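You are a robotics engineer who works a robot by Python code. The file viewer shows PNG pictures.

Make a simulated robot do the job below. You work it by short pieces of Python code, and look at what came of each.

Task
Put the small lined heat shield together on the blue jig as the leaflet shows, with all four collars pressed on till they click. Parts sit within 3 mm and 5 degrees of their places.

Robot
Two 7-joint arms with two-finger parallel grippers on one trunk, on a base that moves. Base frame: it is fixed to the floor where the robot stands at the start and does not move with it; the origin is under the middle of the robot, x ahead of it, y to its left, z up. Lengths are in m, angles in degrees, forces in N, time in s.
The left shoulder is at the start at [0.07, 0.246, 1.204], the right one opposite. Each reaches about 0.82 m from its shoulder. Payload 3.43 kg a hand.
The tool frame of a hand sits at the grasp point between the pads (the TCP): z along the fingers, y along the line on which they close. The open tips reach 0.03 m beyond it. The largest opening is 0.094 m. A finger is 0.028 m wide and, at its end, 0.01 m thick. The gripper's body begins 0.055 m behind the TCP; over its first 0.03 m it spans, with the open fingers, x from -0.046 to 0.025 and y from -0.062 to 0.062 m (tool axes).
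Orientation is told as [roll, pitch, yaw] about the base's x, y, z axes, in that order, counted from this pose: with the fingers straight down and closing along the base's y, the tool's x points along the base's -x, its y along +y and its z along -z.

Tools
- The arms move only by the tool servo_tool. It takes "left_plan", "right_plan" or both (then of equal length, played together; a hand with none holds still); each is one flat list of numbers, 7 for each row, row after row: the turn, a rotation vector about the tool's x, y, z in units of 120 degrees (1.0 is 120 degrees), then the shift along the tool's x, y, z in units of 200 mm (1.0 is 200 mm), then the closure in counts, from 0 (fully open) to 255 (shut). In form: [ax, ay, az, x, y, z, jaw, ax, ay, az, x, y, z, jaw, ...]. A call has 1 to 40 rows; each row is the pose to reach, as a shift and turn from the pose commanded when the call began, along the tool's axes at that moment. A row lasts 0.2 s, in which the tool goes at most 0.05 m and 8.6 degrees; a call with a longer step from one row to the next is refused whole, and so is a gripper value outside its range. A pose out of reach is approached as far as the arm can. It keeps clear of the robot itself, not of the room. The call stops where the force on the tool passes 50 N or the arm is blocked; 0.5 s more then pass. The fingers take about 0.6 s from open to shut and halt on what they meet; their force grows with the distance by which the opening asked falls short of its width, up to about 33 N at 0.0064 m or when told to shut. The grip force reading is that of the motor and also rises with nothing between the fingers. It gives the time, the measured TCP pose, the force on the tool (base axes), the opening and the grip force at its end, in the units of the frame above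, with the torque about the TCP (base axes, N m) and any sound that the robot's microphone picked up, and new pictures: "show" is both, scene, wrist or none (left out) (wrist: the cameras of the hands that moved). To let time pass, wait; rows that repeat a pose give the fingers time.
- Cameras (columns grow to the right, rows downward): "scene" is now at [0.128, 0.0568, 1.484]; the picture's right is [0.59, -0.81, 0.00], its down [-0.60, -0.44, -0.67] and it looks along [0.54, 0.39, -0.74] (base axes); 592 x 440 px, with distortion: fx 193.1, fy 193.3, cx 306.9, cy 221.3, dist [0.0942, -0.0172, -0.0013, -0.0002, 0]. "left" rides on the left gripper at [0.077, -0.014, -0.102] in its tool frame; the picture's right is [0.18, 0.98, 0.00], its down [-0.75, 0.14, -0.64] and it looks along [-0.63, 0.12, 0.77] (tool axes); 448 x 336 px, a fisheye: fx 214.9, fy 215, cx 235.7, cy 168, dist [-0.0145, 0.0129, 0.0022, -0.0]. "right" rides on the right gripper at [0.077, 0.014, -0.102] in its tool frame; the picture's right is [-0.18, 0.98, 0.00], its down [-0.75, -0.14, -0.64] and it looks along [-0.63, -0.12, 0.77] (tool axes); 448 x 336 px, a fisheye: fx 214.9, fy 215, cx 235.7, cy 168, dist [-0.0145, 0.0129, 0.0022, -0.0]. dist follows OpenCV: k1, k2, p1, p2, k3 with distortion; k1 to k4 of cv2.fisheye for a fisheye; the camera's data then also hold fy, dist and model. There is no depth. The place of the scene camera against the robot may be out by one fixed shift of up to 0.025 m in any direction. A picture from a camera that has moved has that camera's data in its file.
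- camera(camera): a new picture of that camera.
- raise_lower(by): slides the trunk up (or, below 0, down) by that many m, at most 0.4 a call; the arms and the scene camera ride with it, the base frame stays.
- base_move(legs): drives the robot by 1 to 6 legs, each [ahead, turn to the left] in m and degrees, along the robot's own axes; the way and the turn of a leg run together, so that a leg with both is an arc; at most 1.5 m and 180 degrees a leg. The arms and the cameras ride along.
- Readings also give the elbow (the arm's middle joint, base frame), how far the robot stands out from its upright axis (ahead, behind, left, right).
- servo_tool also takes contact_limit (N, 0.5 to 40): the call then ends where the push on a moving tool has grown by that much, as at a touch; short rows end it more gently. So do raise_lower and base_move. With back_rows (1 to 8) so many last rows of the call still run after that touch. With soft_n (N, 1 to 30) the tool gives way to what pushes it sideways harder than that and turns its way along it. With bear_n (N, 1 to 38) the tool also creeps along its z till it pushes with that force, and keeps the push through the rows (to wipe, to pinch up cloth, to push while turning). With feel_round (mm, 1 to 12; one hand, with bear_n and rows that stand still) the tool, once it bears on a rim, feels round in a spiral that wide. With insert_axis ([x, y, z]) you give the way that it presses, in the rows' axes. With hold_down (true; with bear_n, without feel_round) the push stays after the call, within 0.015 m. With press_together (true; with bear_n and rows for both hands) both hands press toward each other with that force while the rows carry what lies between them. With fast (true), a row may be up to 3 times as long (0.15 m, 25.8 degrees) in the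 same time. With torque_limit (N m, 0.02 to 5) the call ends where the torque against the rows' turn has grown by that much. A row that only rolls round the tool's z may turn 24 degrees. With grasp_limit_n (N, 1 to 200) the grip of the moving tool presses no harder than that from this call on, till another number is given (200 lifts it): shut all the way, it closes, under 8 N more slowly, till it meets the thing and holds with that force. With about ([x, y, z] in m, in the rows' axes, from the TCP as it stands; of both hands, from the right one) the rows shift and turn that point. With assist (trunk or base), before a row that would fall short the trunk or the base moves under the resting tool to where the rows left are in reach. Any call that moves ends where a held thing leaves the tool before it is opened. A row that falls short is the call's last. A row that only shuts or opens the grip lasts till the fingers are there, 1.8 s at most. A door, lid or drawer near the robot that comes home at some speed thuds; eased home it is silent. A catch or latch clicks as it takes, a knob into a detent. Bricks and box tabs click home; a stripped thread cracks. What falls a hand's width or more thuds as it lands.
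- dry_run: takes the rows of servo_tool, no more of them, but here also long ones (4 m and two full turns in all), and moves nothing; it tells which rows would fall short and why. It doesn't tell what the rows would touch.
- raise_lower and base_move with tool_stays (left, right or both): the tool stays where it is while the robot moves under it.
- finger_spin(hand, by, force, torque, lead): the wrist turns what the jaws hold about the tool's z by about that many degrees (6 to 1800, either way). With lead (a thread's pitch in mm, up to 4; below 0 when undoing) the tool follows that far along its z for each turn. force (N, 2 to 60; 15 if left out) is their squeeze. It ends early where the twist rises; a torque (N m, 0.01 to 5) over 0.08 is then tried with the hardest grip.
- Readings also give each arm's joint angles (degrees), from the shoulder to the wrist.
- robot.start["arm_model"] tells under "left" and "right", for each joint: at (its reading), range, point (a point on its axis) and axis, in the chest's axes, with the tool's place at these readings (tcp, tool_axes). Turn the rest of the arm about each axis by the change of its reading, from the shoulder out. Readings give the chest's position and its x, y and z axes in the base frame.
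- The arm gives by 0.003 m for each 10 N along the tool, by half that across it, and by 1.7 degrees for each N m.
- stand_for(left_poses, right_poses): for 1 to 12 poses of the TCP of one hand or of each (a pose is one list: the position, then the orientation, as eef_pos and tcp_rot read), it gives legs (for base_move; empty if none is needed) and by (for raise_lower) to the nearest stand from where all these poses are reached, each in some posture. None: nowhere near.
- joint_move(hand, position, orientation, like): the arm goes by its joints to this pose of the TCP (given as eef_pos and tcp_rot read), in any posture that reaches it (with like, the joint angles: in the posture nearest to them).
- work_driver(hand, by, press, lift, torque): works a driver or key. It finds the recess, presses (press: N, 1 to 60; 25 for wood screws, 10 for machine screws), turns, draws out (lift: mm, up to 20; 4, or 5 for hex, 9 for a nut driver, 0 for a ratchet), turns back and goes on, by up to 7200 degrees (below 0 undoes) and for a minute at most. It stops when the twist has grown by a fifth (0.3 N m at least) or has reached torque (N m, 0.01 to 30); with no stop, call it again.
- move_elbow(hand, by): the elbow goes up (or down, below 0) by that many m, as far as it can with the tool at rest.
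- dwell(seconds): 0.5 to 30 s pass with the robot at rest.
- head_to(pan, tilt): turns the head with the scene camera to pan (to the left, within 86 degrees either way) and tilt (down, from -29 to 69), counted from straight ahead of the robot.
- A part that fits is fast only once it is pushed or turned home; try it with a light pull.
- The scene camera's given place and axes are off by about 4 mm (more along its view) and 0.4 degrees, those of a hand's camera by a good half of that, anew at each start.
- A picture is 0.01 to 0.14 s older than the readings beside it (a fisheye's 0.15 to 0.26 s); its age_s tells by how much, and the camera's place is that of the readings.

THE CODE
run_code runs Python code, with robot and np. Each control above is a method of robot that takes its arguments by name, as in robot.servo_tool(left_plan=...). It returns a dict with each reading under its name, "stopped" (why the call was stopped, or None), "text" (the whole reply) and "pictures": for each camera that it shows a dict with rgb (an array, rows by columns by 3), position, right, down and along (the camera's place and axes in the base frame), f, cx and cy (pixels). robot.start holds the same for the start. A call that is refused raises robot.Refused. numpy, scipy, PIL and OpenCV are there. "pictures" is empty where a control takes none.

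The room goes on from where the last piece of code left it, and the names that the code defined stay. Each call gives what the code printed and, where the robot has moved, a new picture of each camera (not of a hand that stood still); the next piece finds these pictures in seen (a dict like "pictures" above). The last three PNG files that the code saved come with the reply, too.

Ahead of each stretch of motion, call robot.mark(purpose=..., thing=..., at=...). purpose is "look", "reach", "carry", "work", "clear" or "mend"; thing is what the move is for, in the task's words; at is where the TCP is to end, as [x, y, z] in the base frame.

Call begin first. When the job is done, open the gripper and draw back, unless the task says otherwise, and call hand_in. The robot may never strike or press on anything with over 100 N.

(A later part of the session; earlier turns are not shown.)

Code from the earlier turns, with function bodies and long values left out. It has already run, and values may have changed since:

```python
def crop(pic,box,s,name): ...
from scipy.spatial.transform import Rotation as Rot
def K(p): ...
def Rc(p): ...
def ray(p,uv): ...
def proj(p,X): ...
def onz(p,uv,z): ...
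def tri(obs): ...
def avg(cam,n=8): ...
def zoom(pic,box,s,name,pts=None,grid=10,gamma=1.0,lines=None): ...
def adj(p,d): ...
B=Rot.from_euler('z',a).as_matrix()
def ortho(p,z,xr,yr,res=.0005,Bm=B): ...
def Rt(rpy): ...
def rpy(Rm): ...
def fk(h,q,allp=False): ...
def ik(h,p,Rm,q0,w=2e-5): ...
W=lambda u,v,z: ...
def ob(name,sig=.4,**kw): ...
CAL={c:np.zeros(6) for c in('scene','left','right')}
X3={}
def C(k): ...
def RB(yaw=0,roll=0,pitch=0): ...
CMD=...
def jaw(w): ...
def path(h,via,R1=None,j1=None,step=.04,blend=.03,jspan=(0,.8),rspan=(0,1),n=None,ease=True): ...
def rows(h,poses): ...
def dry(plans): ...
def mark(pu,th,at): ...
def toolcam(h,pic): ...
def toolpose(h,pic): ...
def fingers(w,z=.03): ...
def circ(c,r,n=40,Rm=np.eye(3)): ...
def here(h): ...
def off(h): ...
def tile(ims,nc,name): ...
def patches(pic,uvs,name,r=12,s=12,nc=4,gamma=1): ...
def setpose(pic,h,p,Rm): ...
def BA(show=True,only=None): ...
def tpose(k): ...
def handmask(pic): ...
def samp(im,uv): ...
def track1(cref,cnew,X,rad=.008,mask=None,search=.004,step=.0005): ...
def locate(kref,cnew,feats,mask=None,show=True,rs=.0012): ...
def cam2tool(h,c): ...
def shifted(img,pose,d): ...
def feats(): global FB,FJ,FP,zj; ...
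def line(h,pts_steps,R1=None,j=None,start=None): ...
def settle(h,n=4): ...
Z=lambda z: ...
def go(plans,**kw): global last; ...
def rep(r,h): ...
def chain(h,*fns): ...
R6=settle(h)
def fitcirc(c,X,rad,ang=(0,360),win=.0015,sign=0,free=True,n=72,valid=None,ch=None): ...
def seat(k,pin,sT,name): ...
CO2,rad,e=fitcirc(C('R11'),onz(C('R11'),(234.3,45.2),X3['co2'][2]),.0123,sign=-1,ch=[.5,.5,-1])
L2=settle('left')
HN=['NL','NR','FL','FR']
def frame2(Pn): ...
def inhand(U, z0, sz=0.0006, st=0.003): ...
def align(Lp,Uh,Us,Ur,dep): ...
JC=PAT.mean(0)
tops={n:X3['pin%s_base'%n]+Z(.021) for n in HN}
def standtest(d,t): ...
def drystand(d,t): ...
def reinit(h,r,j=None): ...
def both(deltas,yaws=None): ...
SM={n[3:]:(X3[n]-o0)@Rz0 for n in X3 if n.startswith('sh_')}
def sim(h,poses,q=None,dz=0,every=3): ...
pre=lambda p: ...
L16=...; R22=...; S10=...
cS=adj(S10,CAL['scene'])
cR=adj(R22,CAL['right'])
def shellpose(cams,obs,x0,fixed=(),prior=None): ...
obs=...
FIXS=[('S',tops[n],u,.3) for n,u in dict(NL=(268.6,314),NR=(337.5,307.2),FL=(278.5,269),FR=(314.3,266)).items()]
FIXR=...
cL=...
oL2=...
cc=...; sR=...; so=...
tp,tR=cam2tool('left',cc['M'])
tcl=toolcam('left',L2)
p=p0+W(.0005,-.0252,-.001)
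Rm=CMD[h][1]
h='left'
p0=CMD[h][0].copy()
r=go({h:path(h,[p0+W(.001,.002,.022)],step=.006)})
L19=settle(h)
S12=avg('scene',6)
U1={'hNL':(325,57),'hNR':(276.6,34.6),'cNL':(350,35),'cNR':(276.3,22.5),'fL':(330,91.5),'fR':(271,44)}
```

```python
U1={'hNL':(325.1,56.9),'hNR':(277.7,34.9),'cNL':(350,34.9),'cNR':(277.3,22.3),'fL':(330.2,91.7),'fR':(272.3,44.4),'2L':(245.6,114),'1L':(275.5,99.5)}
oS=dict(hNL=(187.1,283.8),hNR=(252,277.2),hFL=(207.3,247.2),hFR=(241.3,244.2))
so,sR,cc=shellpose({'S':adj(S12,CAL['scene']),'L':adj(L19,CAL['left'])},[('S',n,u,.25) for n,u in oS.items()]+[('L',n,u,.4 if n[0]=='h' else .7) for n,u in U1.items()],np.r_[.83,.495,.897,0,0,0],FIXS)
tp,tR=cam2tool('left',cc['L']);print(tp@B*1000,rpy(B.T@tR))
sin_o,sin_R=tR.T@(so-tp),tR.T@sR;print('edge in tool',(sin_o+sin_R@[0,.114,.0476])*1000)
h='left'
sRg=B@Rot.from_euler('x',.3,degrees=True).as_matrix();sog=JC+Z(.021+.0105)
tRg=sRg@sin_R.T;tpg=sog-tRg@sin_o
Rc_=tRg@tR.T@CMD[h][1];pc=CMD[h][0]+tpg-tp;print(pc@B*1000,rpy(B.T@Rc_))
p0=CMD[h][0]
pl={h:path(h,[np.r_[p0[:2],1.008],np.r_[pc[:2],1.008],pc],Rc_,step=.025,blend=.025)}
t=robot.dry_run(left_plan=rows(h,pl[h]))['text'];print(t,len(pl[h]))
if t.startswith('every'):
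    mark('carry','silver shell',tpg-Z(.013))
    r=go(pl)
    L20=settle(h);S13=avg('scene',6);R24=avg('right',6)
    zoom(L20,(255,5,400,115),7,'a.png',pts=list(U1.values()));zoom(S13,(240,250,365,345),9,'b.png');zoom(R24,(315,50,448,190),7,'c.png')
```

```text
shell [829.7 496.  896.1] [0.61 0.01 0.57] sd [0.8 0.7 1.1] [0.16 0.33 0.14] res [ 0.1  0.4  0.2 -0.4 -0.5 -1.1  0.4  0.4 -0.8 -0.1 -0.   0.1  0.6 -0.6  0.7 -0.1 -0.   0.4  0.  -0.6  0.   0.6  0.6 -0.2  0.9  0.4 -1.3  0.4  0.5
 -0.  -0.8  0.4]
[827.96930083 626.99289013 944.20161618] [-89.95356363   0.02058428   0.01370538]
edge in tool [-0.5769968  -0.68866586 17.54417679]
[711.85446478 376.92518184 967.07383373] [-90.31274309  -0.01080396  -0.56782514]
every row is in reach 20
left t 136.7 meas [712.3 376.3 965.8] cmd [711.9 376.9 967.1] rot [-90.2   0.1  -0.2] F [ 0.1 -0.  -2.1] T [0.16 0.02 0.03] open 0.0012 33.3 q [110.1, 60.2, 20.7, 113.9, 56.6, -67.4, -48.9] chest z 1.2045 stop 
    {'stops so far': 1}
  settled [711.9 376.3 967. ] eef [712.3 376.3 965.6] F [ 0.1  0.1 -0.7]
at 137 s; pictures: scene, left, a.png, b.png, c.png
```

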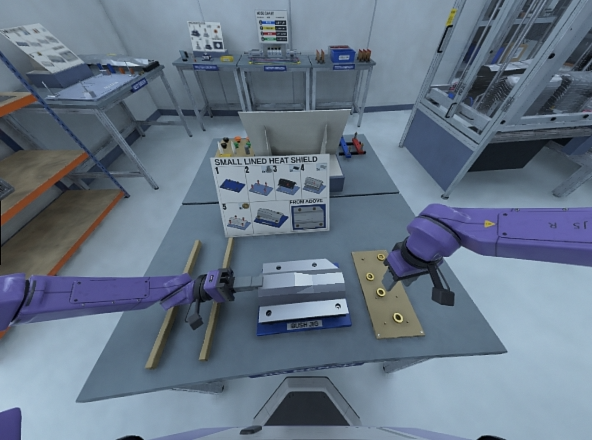

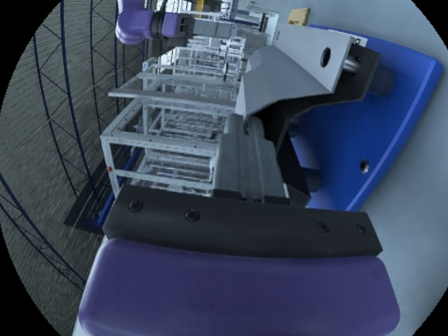

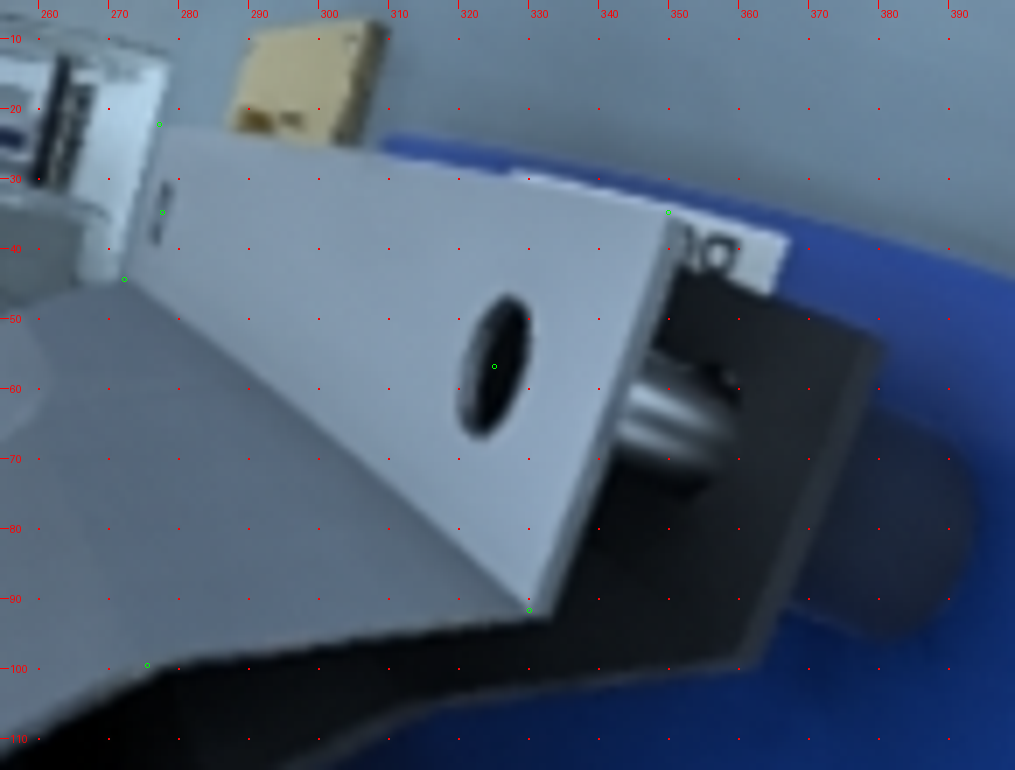

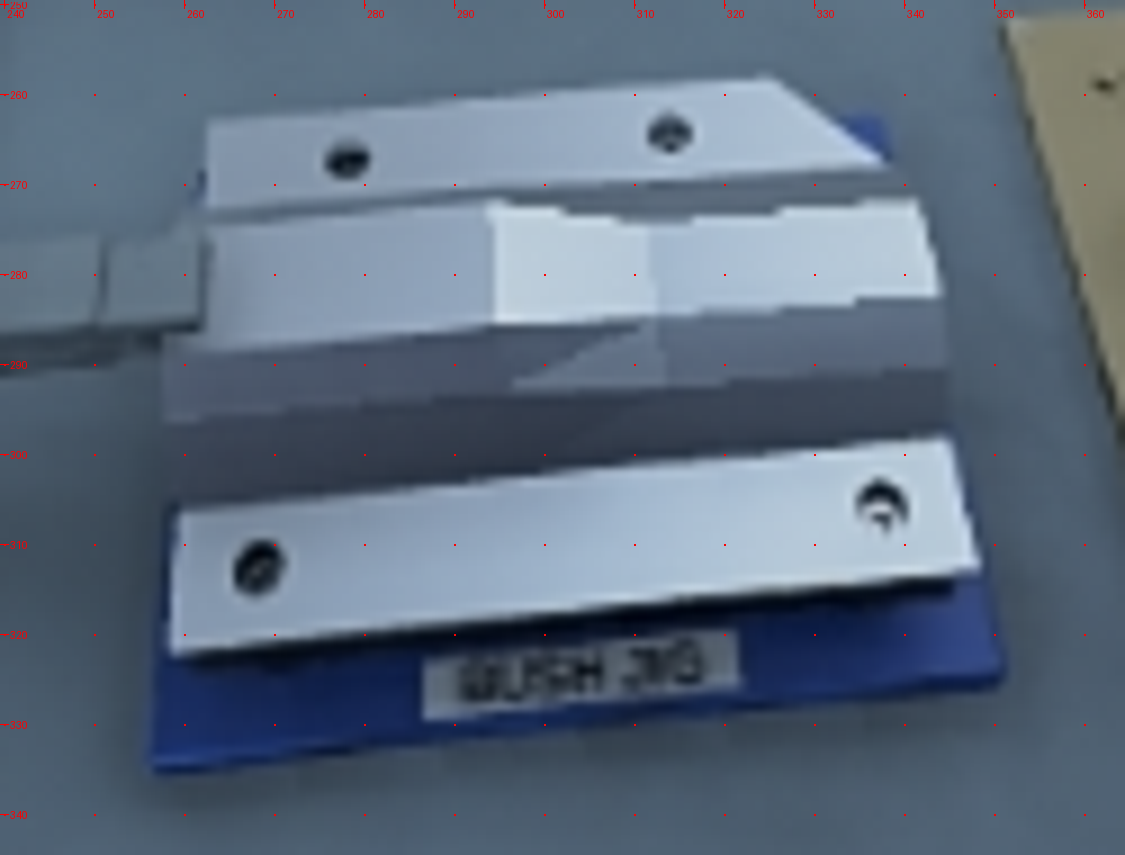

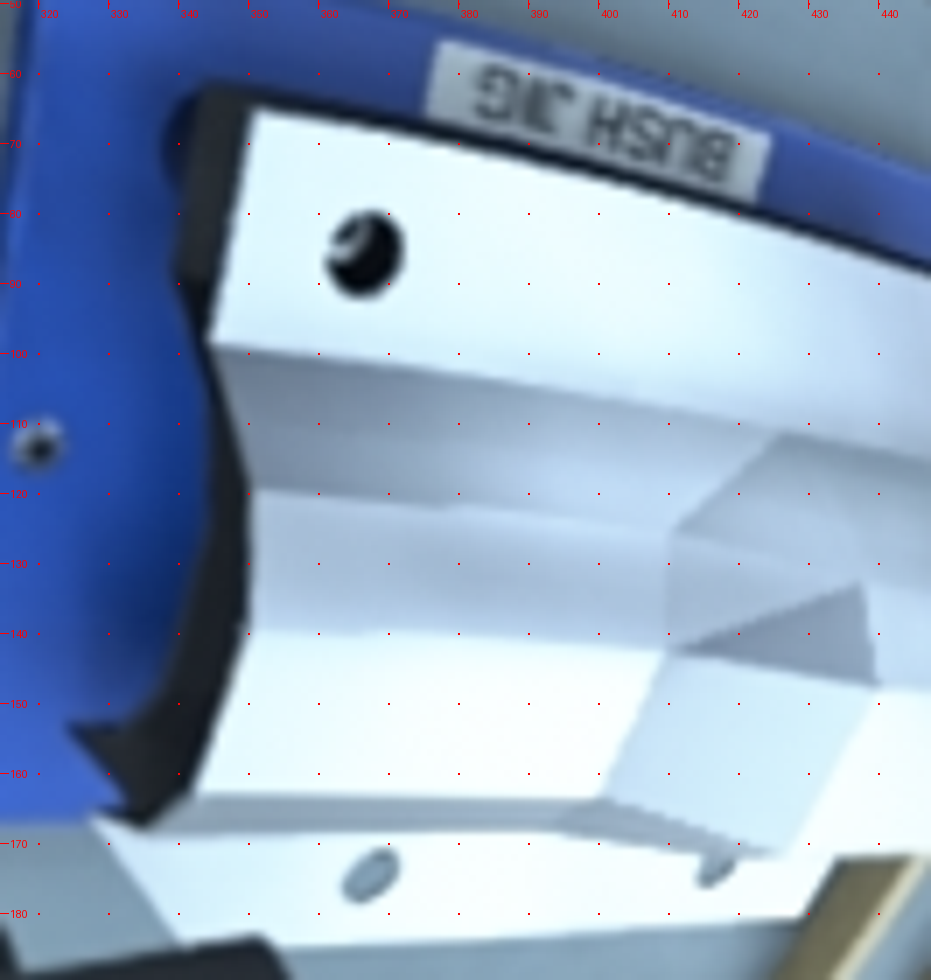

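```python
cL=adj(L20,CAL['left'])
patches(L20,{'screwL':proj(cL,X3['screwL']),'nl':proj(cL,X3['jig_nearleft']),'tube':proj(cL,tops['NL']-Z(.008))},'a.png',r=16,s=12,nc=3,gamma=.7)
oS=dict(hNL=(268.1,312.5),hNR=(337.5,305.6),hFL=(278.1,267.3),hFR=(313.9,264.3))
oR=dict(hNR=(366.6,85.8),hFR=(367.4,174.6),hFL=(417,173.3),cNR=(350.6,64.4),fR=(344.2,98.3),cFL=(429,181))
ob2=[('S',n,u,.2) for n,u in oS.items()]+[('R',n,u,.25 if n[0]=='h' else .8) for n,u in oR.items()]
cams={'S':adj(S10,CAL['scene']),'R':adj(R22,CAL['right'])}
print('jig',JC@B*1000)
so,sR,cc=shellpose(cams,ob2,np.r_[.712,.246,.917,0,0,0],FIXS+FIXR)
for n in HN:print(n,((so+sR@SM['h'+n]-tops[n])@B*1000).round(1))
zoom(L20,(225,85,325,170),10,'b.png',gamma=.6)
```

```text
jig [712.23704606 246.1038189  886.13401426]
shell [713.4 246.3 917. ] [0.55 0.01 0.25] sd [0.4 0.5 0.8] [0.3  0.38 0.13] res [ 1.   0.2 -0.7  0.   0.1 -0.8  0.2  0.   0.1 -0.1 -0.1 -0.2  0.6 -0.2  0.1  0.7  0.1 -0.1 -0.6 -0.2  0.7  0.5 -1.4  0.5  0.3 -0.  -0.8  0.4 -0.2
  0.4 -0.1 -0.3 -0.   0.4 -0.2 -0. ]
NL [ 0.7 -0.1 10.8]
NR [ 1.6 -0.1  8.9]
FL [ 0.8  0.5 10.5]
FR [1.4 0.5 9.4]
at 137 s; pictures: a.png, b.png
```

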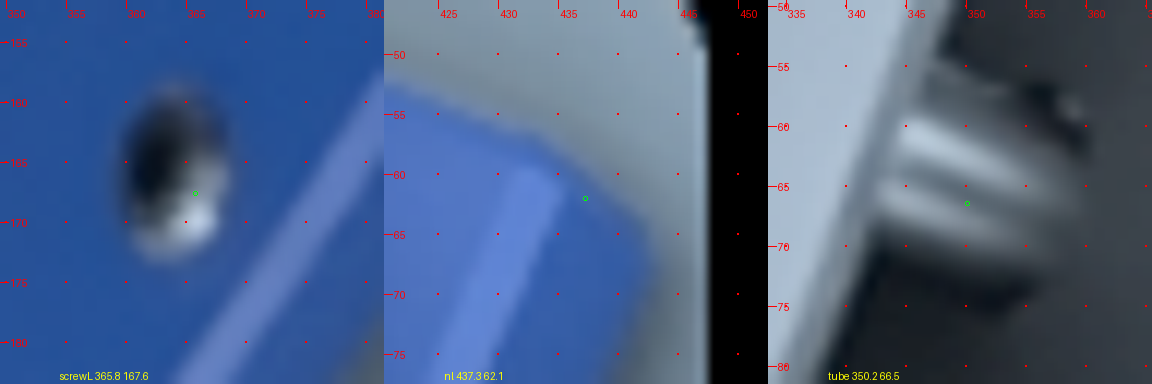

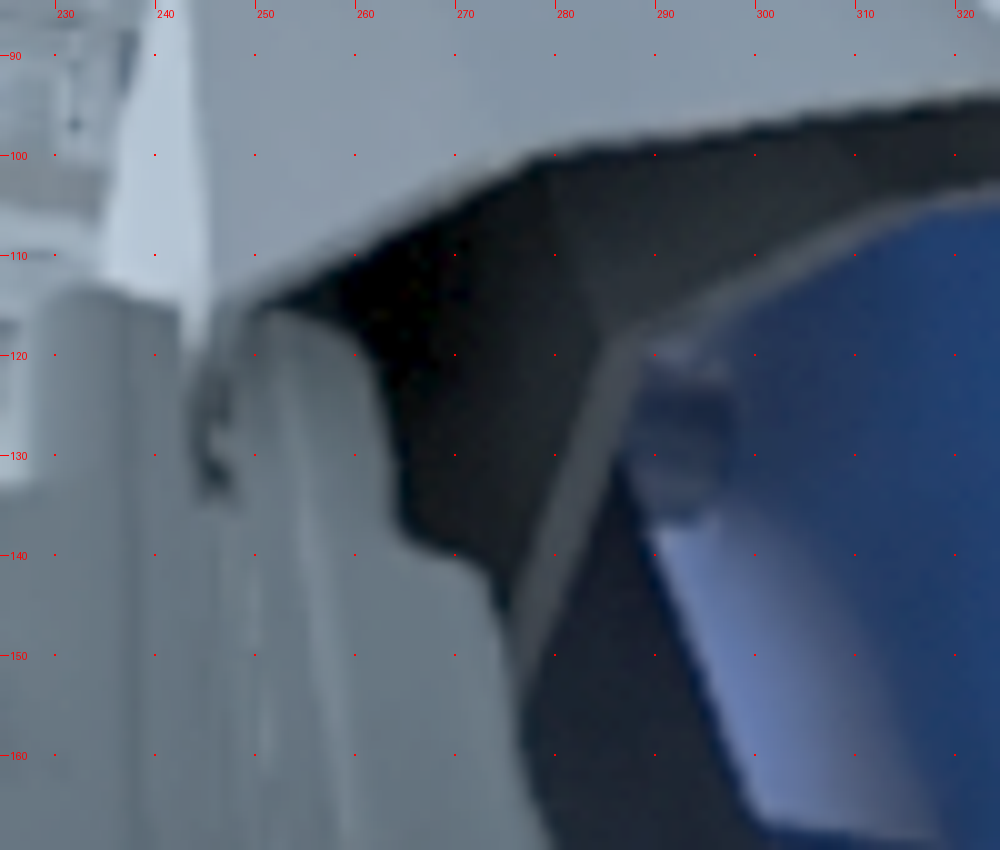

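```python
h='left';p=CMD[h][0]+W(-.0005,-.0002,0);Rm=Rot.from_euler('z',-.25,degrees=True).as_matrix()@CMD[h][1]
mark('carry','silver shell',p-Z(.0125))
r=go({h:line(h,[(p-Z(.002),.003),(p-Z(.0125),.0015)],R1=Rm)},contact_limit=4)
L21=settle(h);S14=avg('scene',6);R25=avg('right',6)
zoom(L21,(225,10,385,170),6,'a.png',pts=list(U1.values()),gamma=.7);zoom(S14,(240,250,365,345),9,'b.png');zoom(R25,(315,50,448,190),7,'c.png')
```

```text
left t 139.4 meas [712.  376.1 954.4] cmd [711.4 376.7 954.6] rot [-90.4   0.2  -0.7] F [-0.7 -0.3 -1. ] T [0.15 0.01 0.01] open 0.0012 32.8 q [107.4, 58.0, 21.1, 111.9, 58.7, -69.5, -50.2] chest z 1.2035 stop 
    {'stops so far': 1}
  settled [713.4 376.7 954.6] eef [711.9 376.  954.5] F [-0.1 -0.2 -1.1]
at 140 s; pictures: scene, left, a.png, b.png, c.png
```

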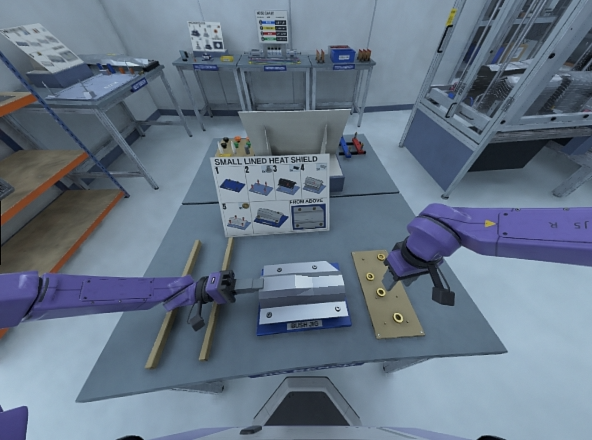

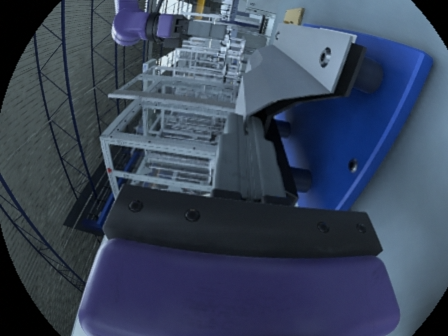

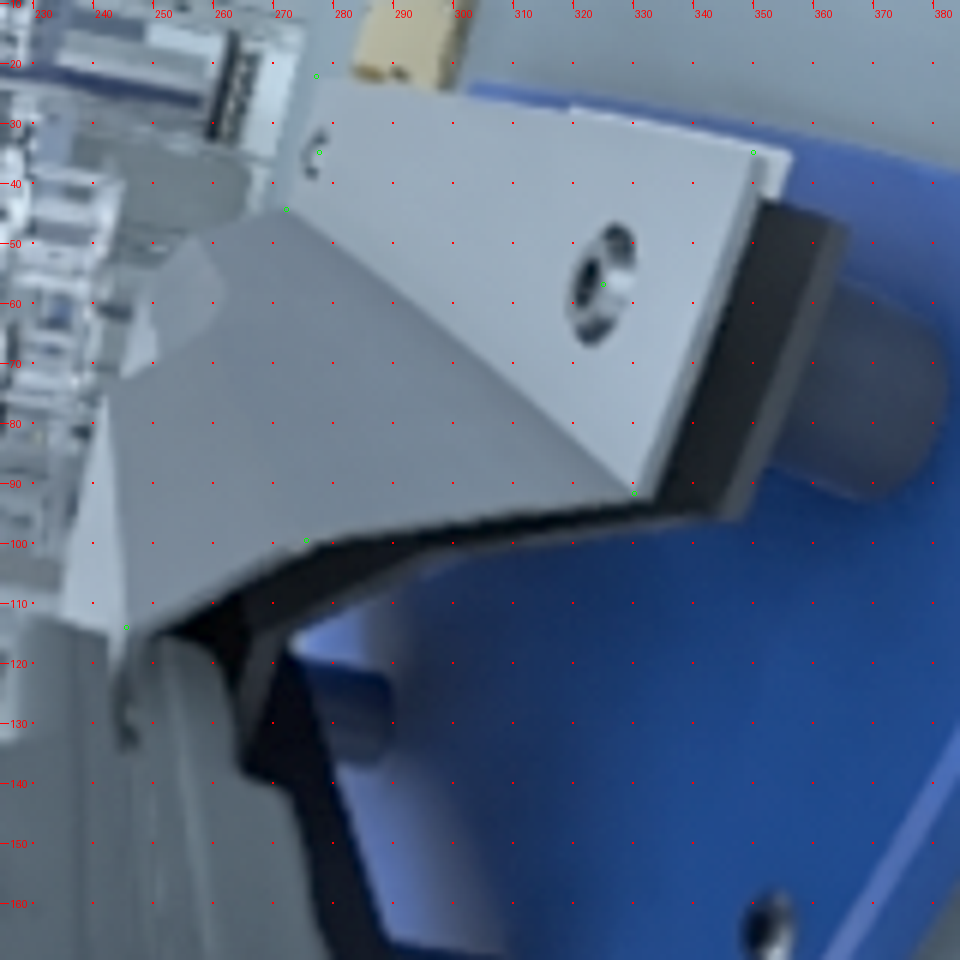

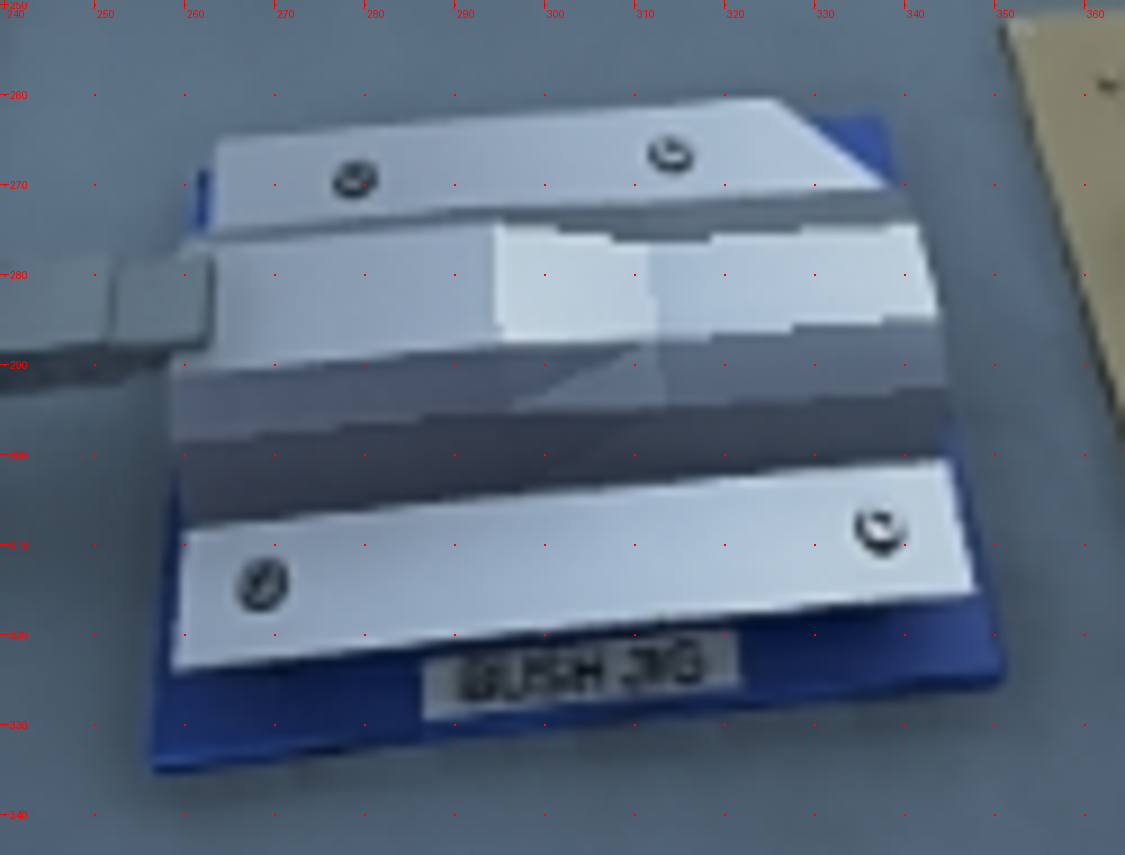

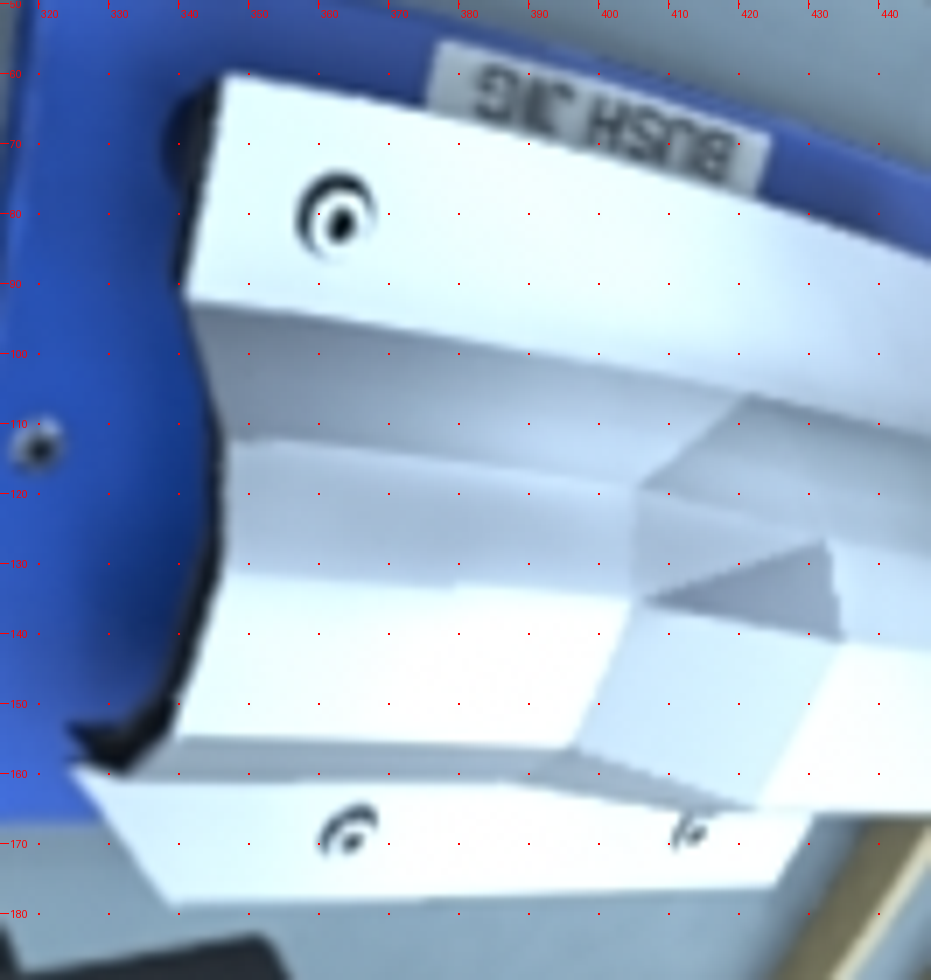

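```python
h='left';p0,R0_,_=CMD[h];piv=W(.712,.335,.905);ux=B[:,0]
def rotab(a):
    Q=Rot.from_rotvec(ux*np.radians(a)).as_matrix();return [piv+Q@(p0-piv)+W(.0002,0,-.0003)*a/1.8,Q@R0_,255]
mark('carry','silver shell',rotab(1.8)[0])
r=go({h:[rotab(a) for a in(.45,.9,1.35,1.8)]})
p1,R1_,_=CMD[h];out=p1-R1_[:,2]*.022
mark('clear','silver shell',out)
r=go({h:[[p1,R1_,jaw(.0048)]]*2})
R26=avg('right',3);L22=avg('left',3)
if r['left_opening']>.003:
    r=go({h:line(h,[(p1-R1_[:,2]*.015,.003),(out,.004)])},contact_limit=5)
L23=settle(h);S15=avg('scene',6);R27=avg('right',6)
tile([zoom(q,(225,10,385,170),4,None,grid=20,gamma=.7) for q in(L22,L23)],2,'a.png');zoom(S15,(240,250,365,345),9,'b.png');tile([zoom(q,(315,50,448,190),5,None,grid=20) for q in(R26,R27)],2,'c.png')
```

```text
left t 141.0 meas [712.6 375.4 956. ] cmd [711.6 375.1 955.6] rot [-88.7   0.   -0.7] F [ 0.1 -0.6 -1.9] T [0.14 0.01 0.  ] open 0.0012 33.5 q [109.4, 57.9, 19.9, 112.9, 57.8, -67.3, -50.3] chest z 1.2035 stop 
    {'stops so far': 1}
left t 141.6 meas [713.  375.5 955.6] cmd [711.6 375.1 955.6] rot [-88.6   0.1  -0.6] F [ 0.4  0.  -0.2] T [ 0.    0.02 -0.01] open 0.0045 0.1 q [109.4, 57.9, 19.9, 112.9, 57.7, -67.3, -50.3] chest z 1.2034 stop 
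    {'left_mean force': [0.02, 0.08, 0.57], 'right_mean force': [-0.04, 0.02, -0.12], 'stops so far': 1}
left t 143.6 meas [712.  396.5 956.8] cmd [711.9 397.1 956.1] rot [-88.7   0.2  -0.7] F [ 0.1  0.3 -0.3] T [-0.    0.04  0.01] open 0.0044 0.2 q [111.9, 60.4, 16.9, 111.8, 55.4, -70.3, -47.2] chest z 1.2035 stop 
    {'stops so far': 1}
  settled [712.2 397.  956.5] eef [712.1 396.5 956.8] F [-0.1  0.2  0.1]
at 144 s; pictures: scene, left, a.png, b.png, c.png
```

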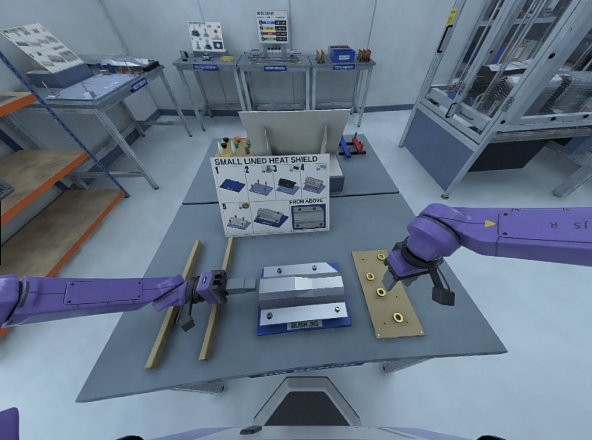

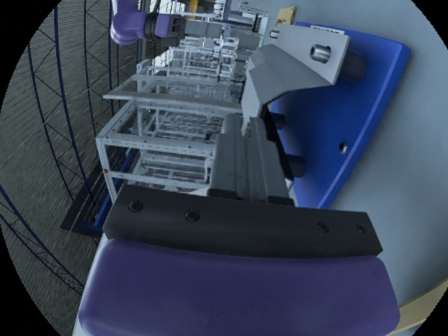

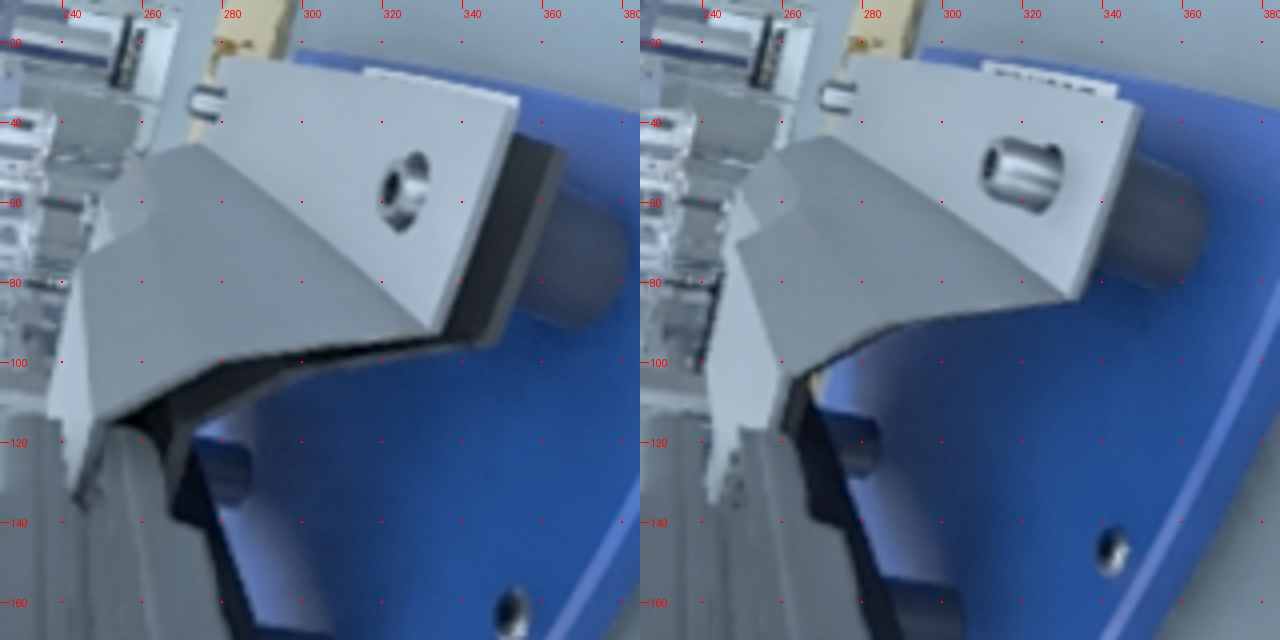

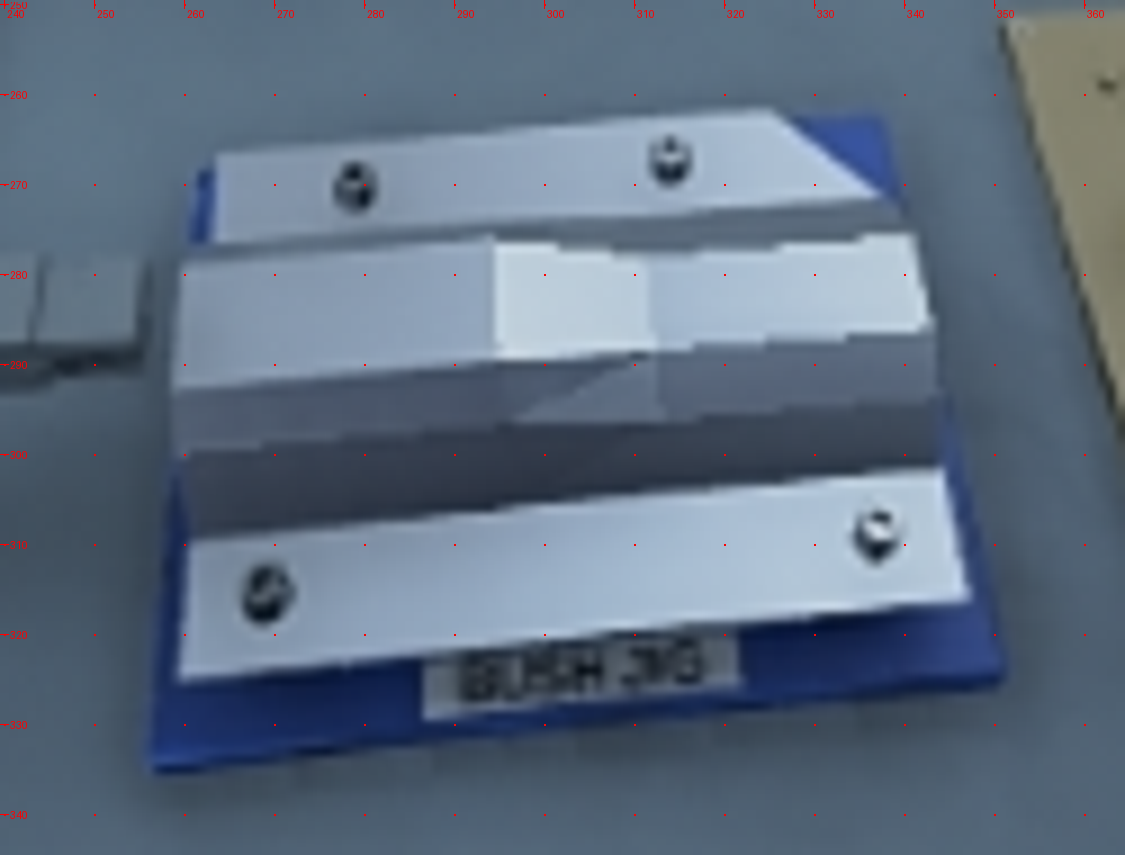

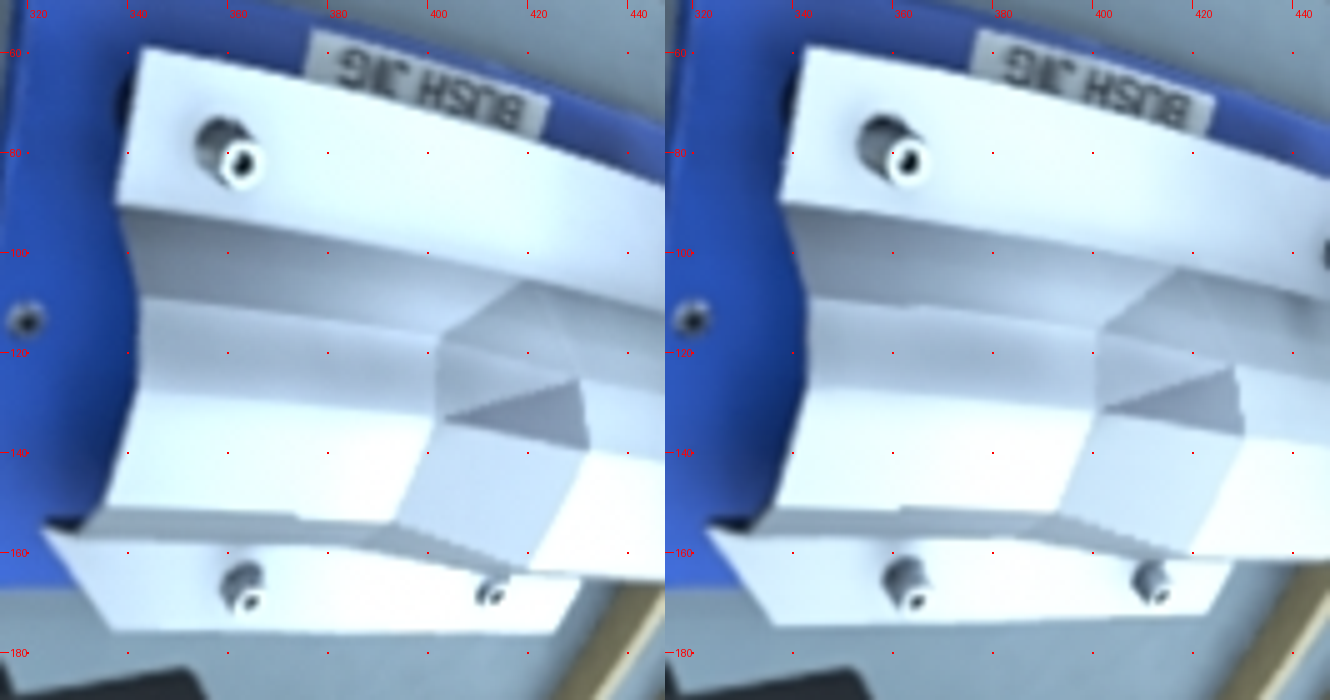

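```python
cR=dict(cc['R']);cR['rgb']=R27['rgb']
CO={}
for n,X in(('co0',X3['co0']),('co1',X3['co1']),('co2',CO2)):
    Xn,rad,e=fitcirc(cR,X,.0073,sign=1,ch=[1,1,0],win=.002);print(n,(Xn@B*1000).round(1),(X@B*1000).round(1),rad,e);CO[n]=X
CO['co3']=X3['co3']
cLx=adj(L23,CAL['left'])
so2,sR2,_=shellpose({'S':adj(S10,CAL['scene']),'R':adj(R22,CAL['right']),'L':cLx},[('R','cNR',(342.8,58.3),.6),('R','fR',(337.3,89.7),.6),('R','cFR',(336.5,174.6),.6),('R','cFL',(423,172.3),.6),('S','cNL',(259.4,325),.4),('S','cNR',(347,316.2),.4),('S','cFL',(263.5,266.5),.4),('S','cFR',(325.3,261.5),.4),('L','cNL',(347.6,35.6),.7),('L','fL',(332.5,83.3),.7),('L','fR',(271.6,43.3),.7)],np.r_[.712,.246,.897,0,0,0],FIXS+FIXR+[('L',tops['NL'],(312.3,50.5),.7)])
zoom(R6,(190,0,345,140),7,'a.png');zoom(R27,(165,20,275,150),7,'b.png')
```

```text
co0 [622.9 -30.7 864.2] [622.4 -31.2 864.2] 0.0075053715286006505 0.1698401026481836
co1 [696.9  -8.9 864.2] [696.6  -9.2 864.2] 0.007337385060911402 0.18374771716684382
co2 [750.9   8.6 864.3] [749.9   7.9 864.3] 0.007691206555703965 0.26038287403128646
shell [711.5 246.2 895.5] [ 0.07 -0.04  0.07] sd [0.4 0.5 0.6] [0.26 0.39 0.14] res [-0.   0.3  0.2 -0.  -0.2  0.4 -0.4  0.  -0.1  0.4  0.6 -0.3  0.5  0.3 -0.6  0.3  1.1 -0.8 -1.3  0.8  0.7 -0.4  0.9  0.1 -1.4  0.2  0.5 -0.3 -0.7
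  0.2 -0.1  0.2  0.1 -0.5  0.1  0.1 -0.  -0.2  0.6  0.4]
at 144 s; pictures: a.png, b.png
```

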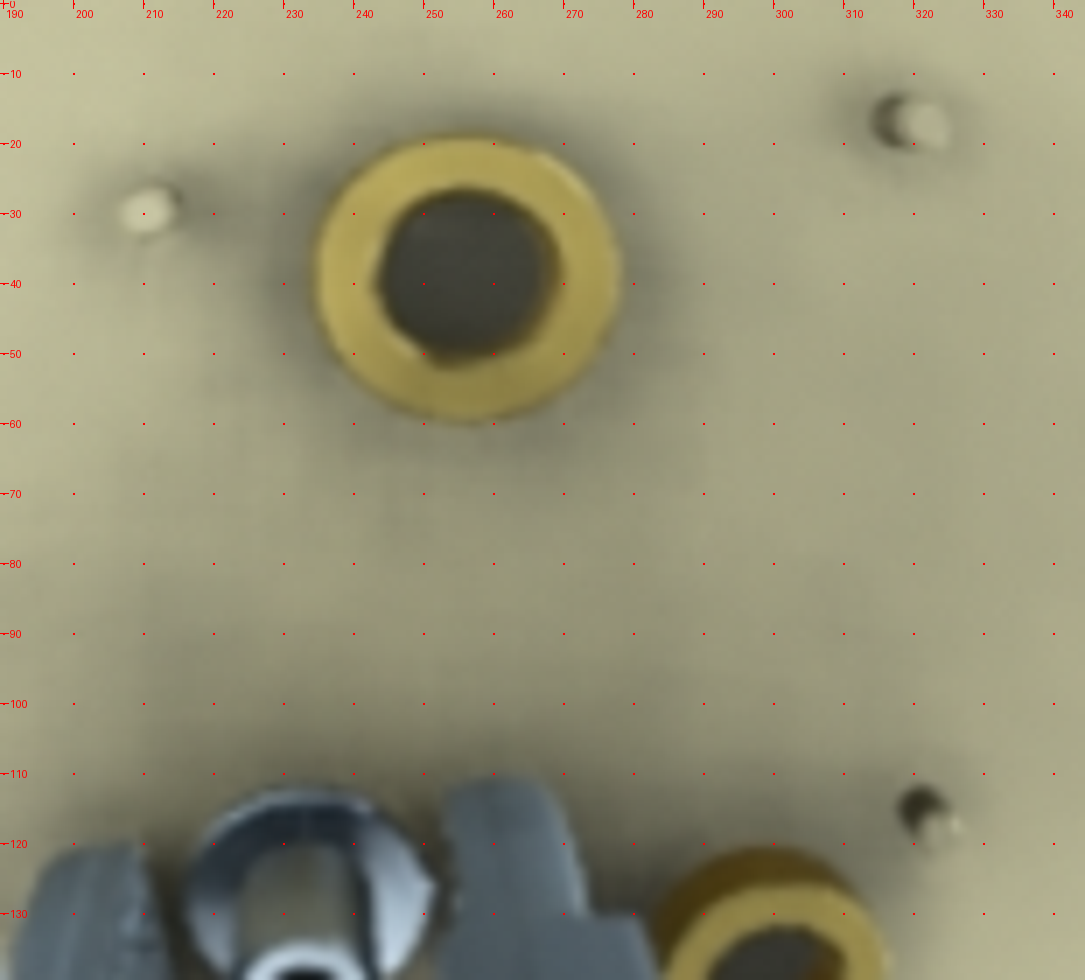

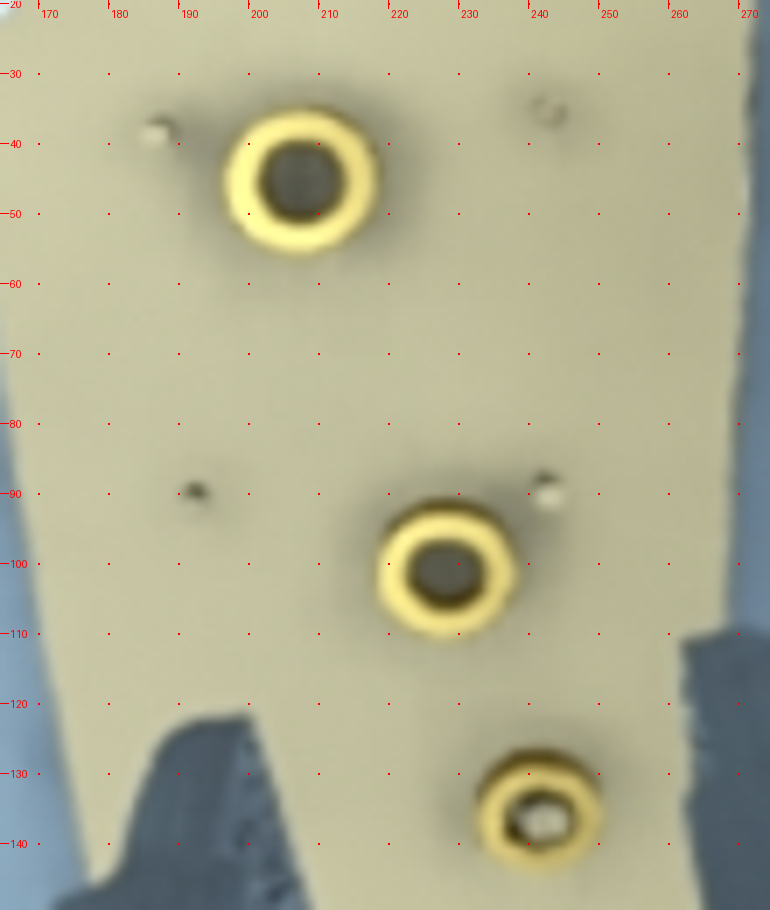

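```python
PEG=[tri([(C('R6'),a),(cR,b)])[0] for a,b in(((210.3,30),(186.8,38.6)),((324,117.7),(242.8,90.4)),((321.6,17.4),(242.8,35.6)))]
for X in PEG:print((X@B*1000).round(1))
for n,y in(('co0',25),('co1',-25)):print(n,[((X-CO[n])@RB(y)*1000).round(0)[:2].tolist() for X in PEG])
def settle2(h,n=4):
    r=robot.dwell(seconds=.5);p=avg(h,n);cp,cR_=toolpose(h,p);tp=(cp+np.array(r[h+'_eef_pos']))/2
    tR=Rot.from_matrix([cR_,Rt(r[h+'_tcp_rot'])]).mean().as_matrix()
    print('  settled',(tp@B*1000).round(1),'diff',((cp-r[h+'_eef_pos'])@B*1000).round(1),'F',(np.array(r[h+'_mean force'])@B).round(1),'open',r[h+'_opening'])
    return adj(setpose(p,h,tp,tR),CAL[h]),tp,tR
def findring(c,X,rad=.0073,sr=.004):
    im=c['rgb'].astype(float);best=None
    for a in np.arange(-sr,sr+1e-9,.0005):
        for b in np.arange(-sr,sr+1e-9,.0005):
            Y=X+[a,b,0];o=samp(im,proj(c,circ(Y,rad+.0012,24)))@[1,.5,-1.2];i=samp(im,proj(c,circ(Y,rad-.001,24)))@[1,.5,-1.2]
            s=(o-i).mean()
            if best is None or s>best[0]:best=(s,Y)
    return fitcirc(c,best[1],rad,sign=1,ch=[1,.5,-.8],win=.0012)
h='right';tg=np.r_[CO['co0'][:2],.906]
pl={h:path(h,[tg+Z(.04),tg],RB(25),jaw(.033),step=.025,rspan=(0,.8))}
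pL_=CMD['left'][0];pl['left']=path('left',[pL_+W(0,.04,.002),W(.712,.52,.985)],j1=0,n=len(pl[h]),jspan=(.2,1))
dry(pl);mark('reach','first collar',np.r_[tg[:2],.8885]);r=go(pl)
c,tp,tR=settle2(h);X,rad,e=findring(c,CO['co0']);print(X@B*1000,rad,e)
zoom(c,(185,75,285,165),8,'a.png',lines=[proj(c,circ(X,rad)),proj(c,circ(X,.0123))])
```

```text
[612.9 -56.6 854.8]
[682.9  10.  860. ]
[612.4  10.  860.6]
co0 [[19.0, -19.0], [-72.0, 12.0], [-8.0, 42.0]]
co1 [[56.0, -78.0], [21.0, 12.0], [84.0, -18.0]]
every row is in reach
right t 146.0 meas [622.6 -30.9 906.8] cmd [622.4 -31.2 906. ] rot [ 0.1  0.1 24.9] F [0.7 0.4 0.7] T [-0.03 -0.03  0.01] open 0.0348 0.0 q [140.6, 53.8, 11.9, 137.9, 70.7, 55.9, -158.8] chest z 1.2052 stop 
    {'stops so far': 1}
left t 146.0 meas [712.3 519.8 985.3] cmd [712. 520. 985.] rot [-88.3   0.1  -1. ] F [0.3 0.  0.1] T [ 0.04  0.04 -0.03] open 0.0941 0.1 q [140.4, 71.7, -9.4, 104.8, 47.1, -89.3, -27.4] chest z 1.2052 stop 
    {'stops so far': 1}
  settled [622.7 -31.  906.8] diff [ 0.1 -0.3  0.2] F [-0.   0.  -0.2] open 0.0348
[622.35796176 -29.94399739 864.15406561] 0.007253721424470966 0.293488858604305
at 146 s; pictures: scene, right, left, a.png
```

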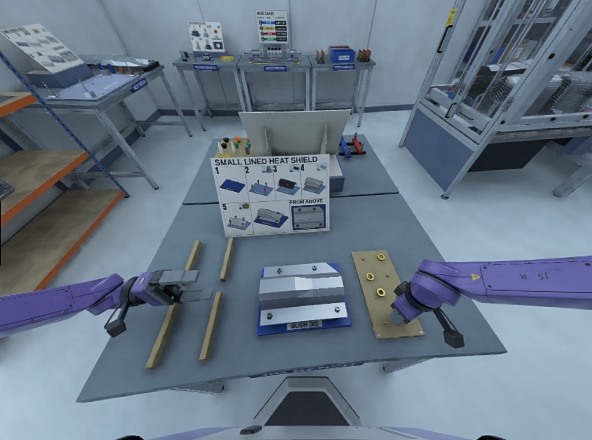

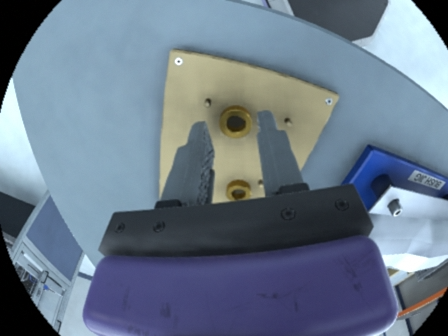

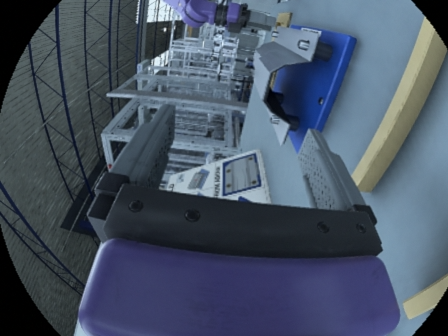

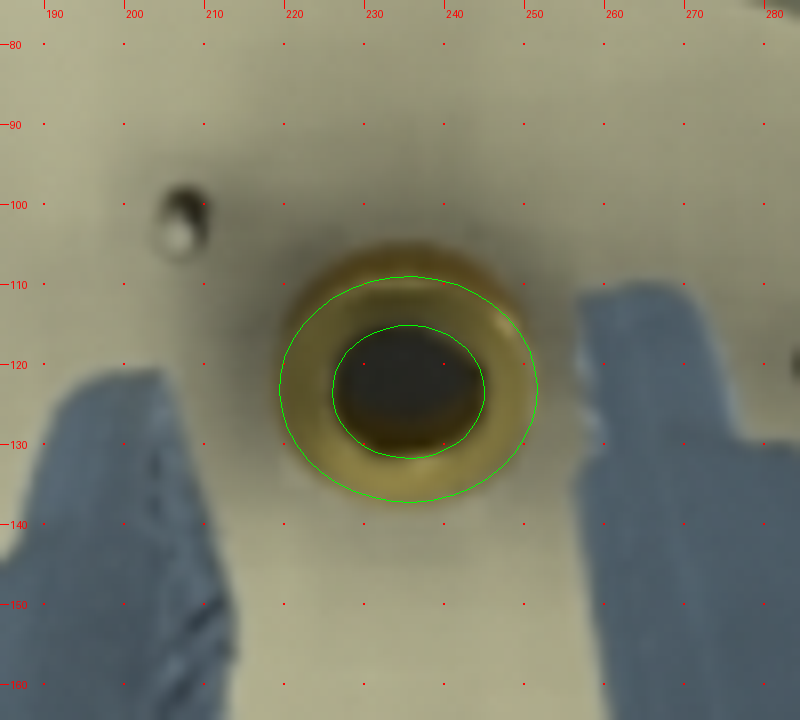

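```python
ZC=CO['co0'][2]
def pickcollar(X,tp,tR,dest,name,xo=0):
    global cH,tpH,tRH,cin
    h='right';tg=np.r_[X[:2],.8885]+tR[:,0]*xo;p=CMD[h][0]+tg-tp;Rm=CMD[h][1]
    mark('reach',name,tg)
    r=go({h:path(h,[p],step=.008)+[[p,Rm,CMD[h][2]],[p,Rm,jaw(.029)],[p,Rm,255],[p,Rm,255]]})
    G=avg(h,3);z=(toolpose(h,G)[0][2]+r['right_eef_pos'][2]+.8885)/3;dep=z-ZC
    if not .021<r['right_opening']<.027: print('no grip');return False
    tg=tops[dest]+Z(.070)
    pl={h:chain(h,lambda:line(h,[(p+Z(.012),.006)]),lambda:path(h,[np.r_[p[:2],.99],tg+Z(.012),tg],RB(0),blend=.04))}
    t=robot.dry_run(right_plan=rows(h,pl[h]))['text']
    if not t.startswith('every'): print(t);return False
    mark('carry',name,tops[dest]+Z(.021));r=go(pl)
    cH,tpH,tRH=settle2(h)
    tc=toolcam(h,cH);Xi,rad,e=findring(tc,np.array([-xo,0,dep]),sr=.003);Xo,ro,eo=fitcirc(tc,Xi,.0122,win=.0012,sign=-1,ch=[1,.3,-1.3])
    print('in hand',(Xi*1000).round(2),rad,e,(Xo*1000).round(2),ro,eo);cin=Xi
    a=zoom(G,(205,85,265,165),9,None,gamma=.7,lines=[proj(tc,circ(Xi,rad))]);b=zoom(cH,(205,85,265,165),9,None,gamma=.8,lines=[proj(tc,circ(Xi,rad)),proj(tc,circ(Xi,.0123))],pts=[proj(cH,tops[dest])]);tile([a,b],2,'a.png')
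    return True
pickcollar(X,tp,tR,'NL','first collar',-.001)
```

```text
right t 148.4 meas [623.4 -30.2 887.9] cmd [623.  -29.8 887.7] rot [ 0.1  0.1 24.9] F [ 0.3 -1.5 -0.8] T [-0.02  0.01 -0.01] open 0.0237 33.1 q [135.2, 52.6, 13.5, 136.2, 68.0, 53.5, -155.5] chest z 1.2052 stop 
    {'left_mean force': [-0.18, 0.17, 0.26], 'right_mean force': [0.1, -0.19, 0.17], 'stops so far': 1}
right t 152.4 meas [646.6 334.2 977.3] cmd [646.3 334.6 977.1] rot [-0.1  0.  -0.1] F [-0.4  0.3 -1. ] T [-0.02 -0.01  0.  ] open 0.0236 33.1 q [120.6, -6.9, 63.9, 103.9, 99.0, 67.1, -108.1] chest z 1.2051 stop 
    {'stops so far': 1}
  settled [646.5 334.8 976.8] diff [-0.2  0.9 -0.4] F [-0.3  0.1 -0.7] open 0.0236
in hand [ 0.17 -0.22 24.  ] 0.007781034756174225 0.17615130553583672 [ 0.55 -0.24 24.  ] 0.012409746432112451 0.3634571034212811
at 153 s; pictures: scene, right, a.png
```

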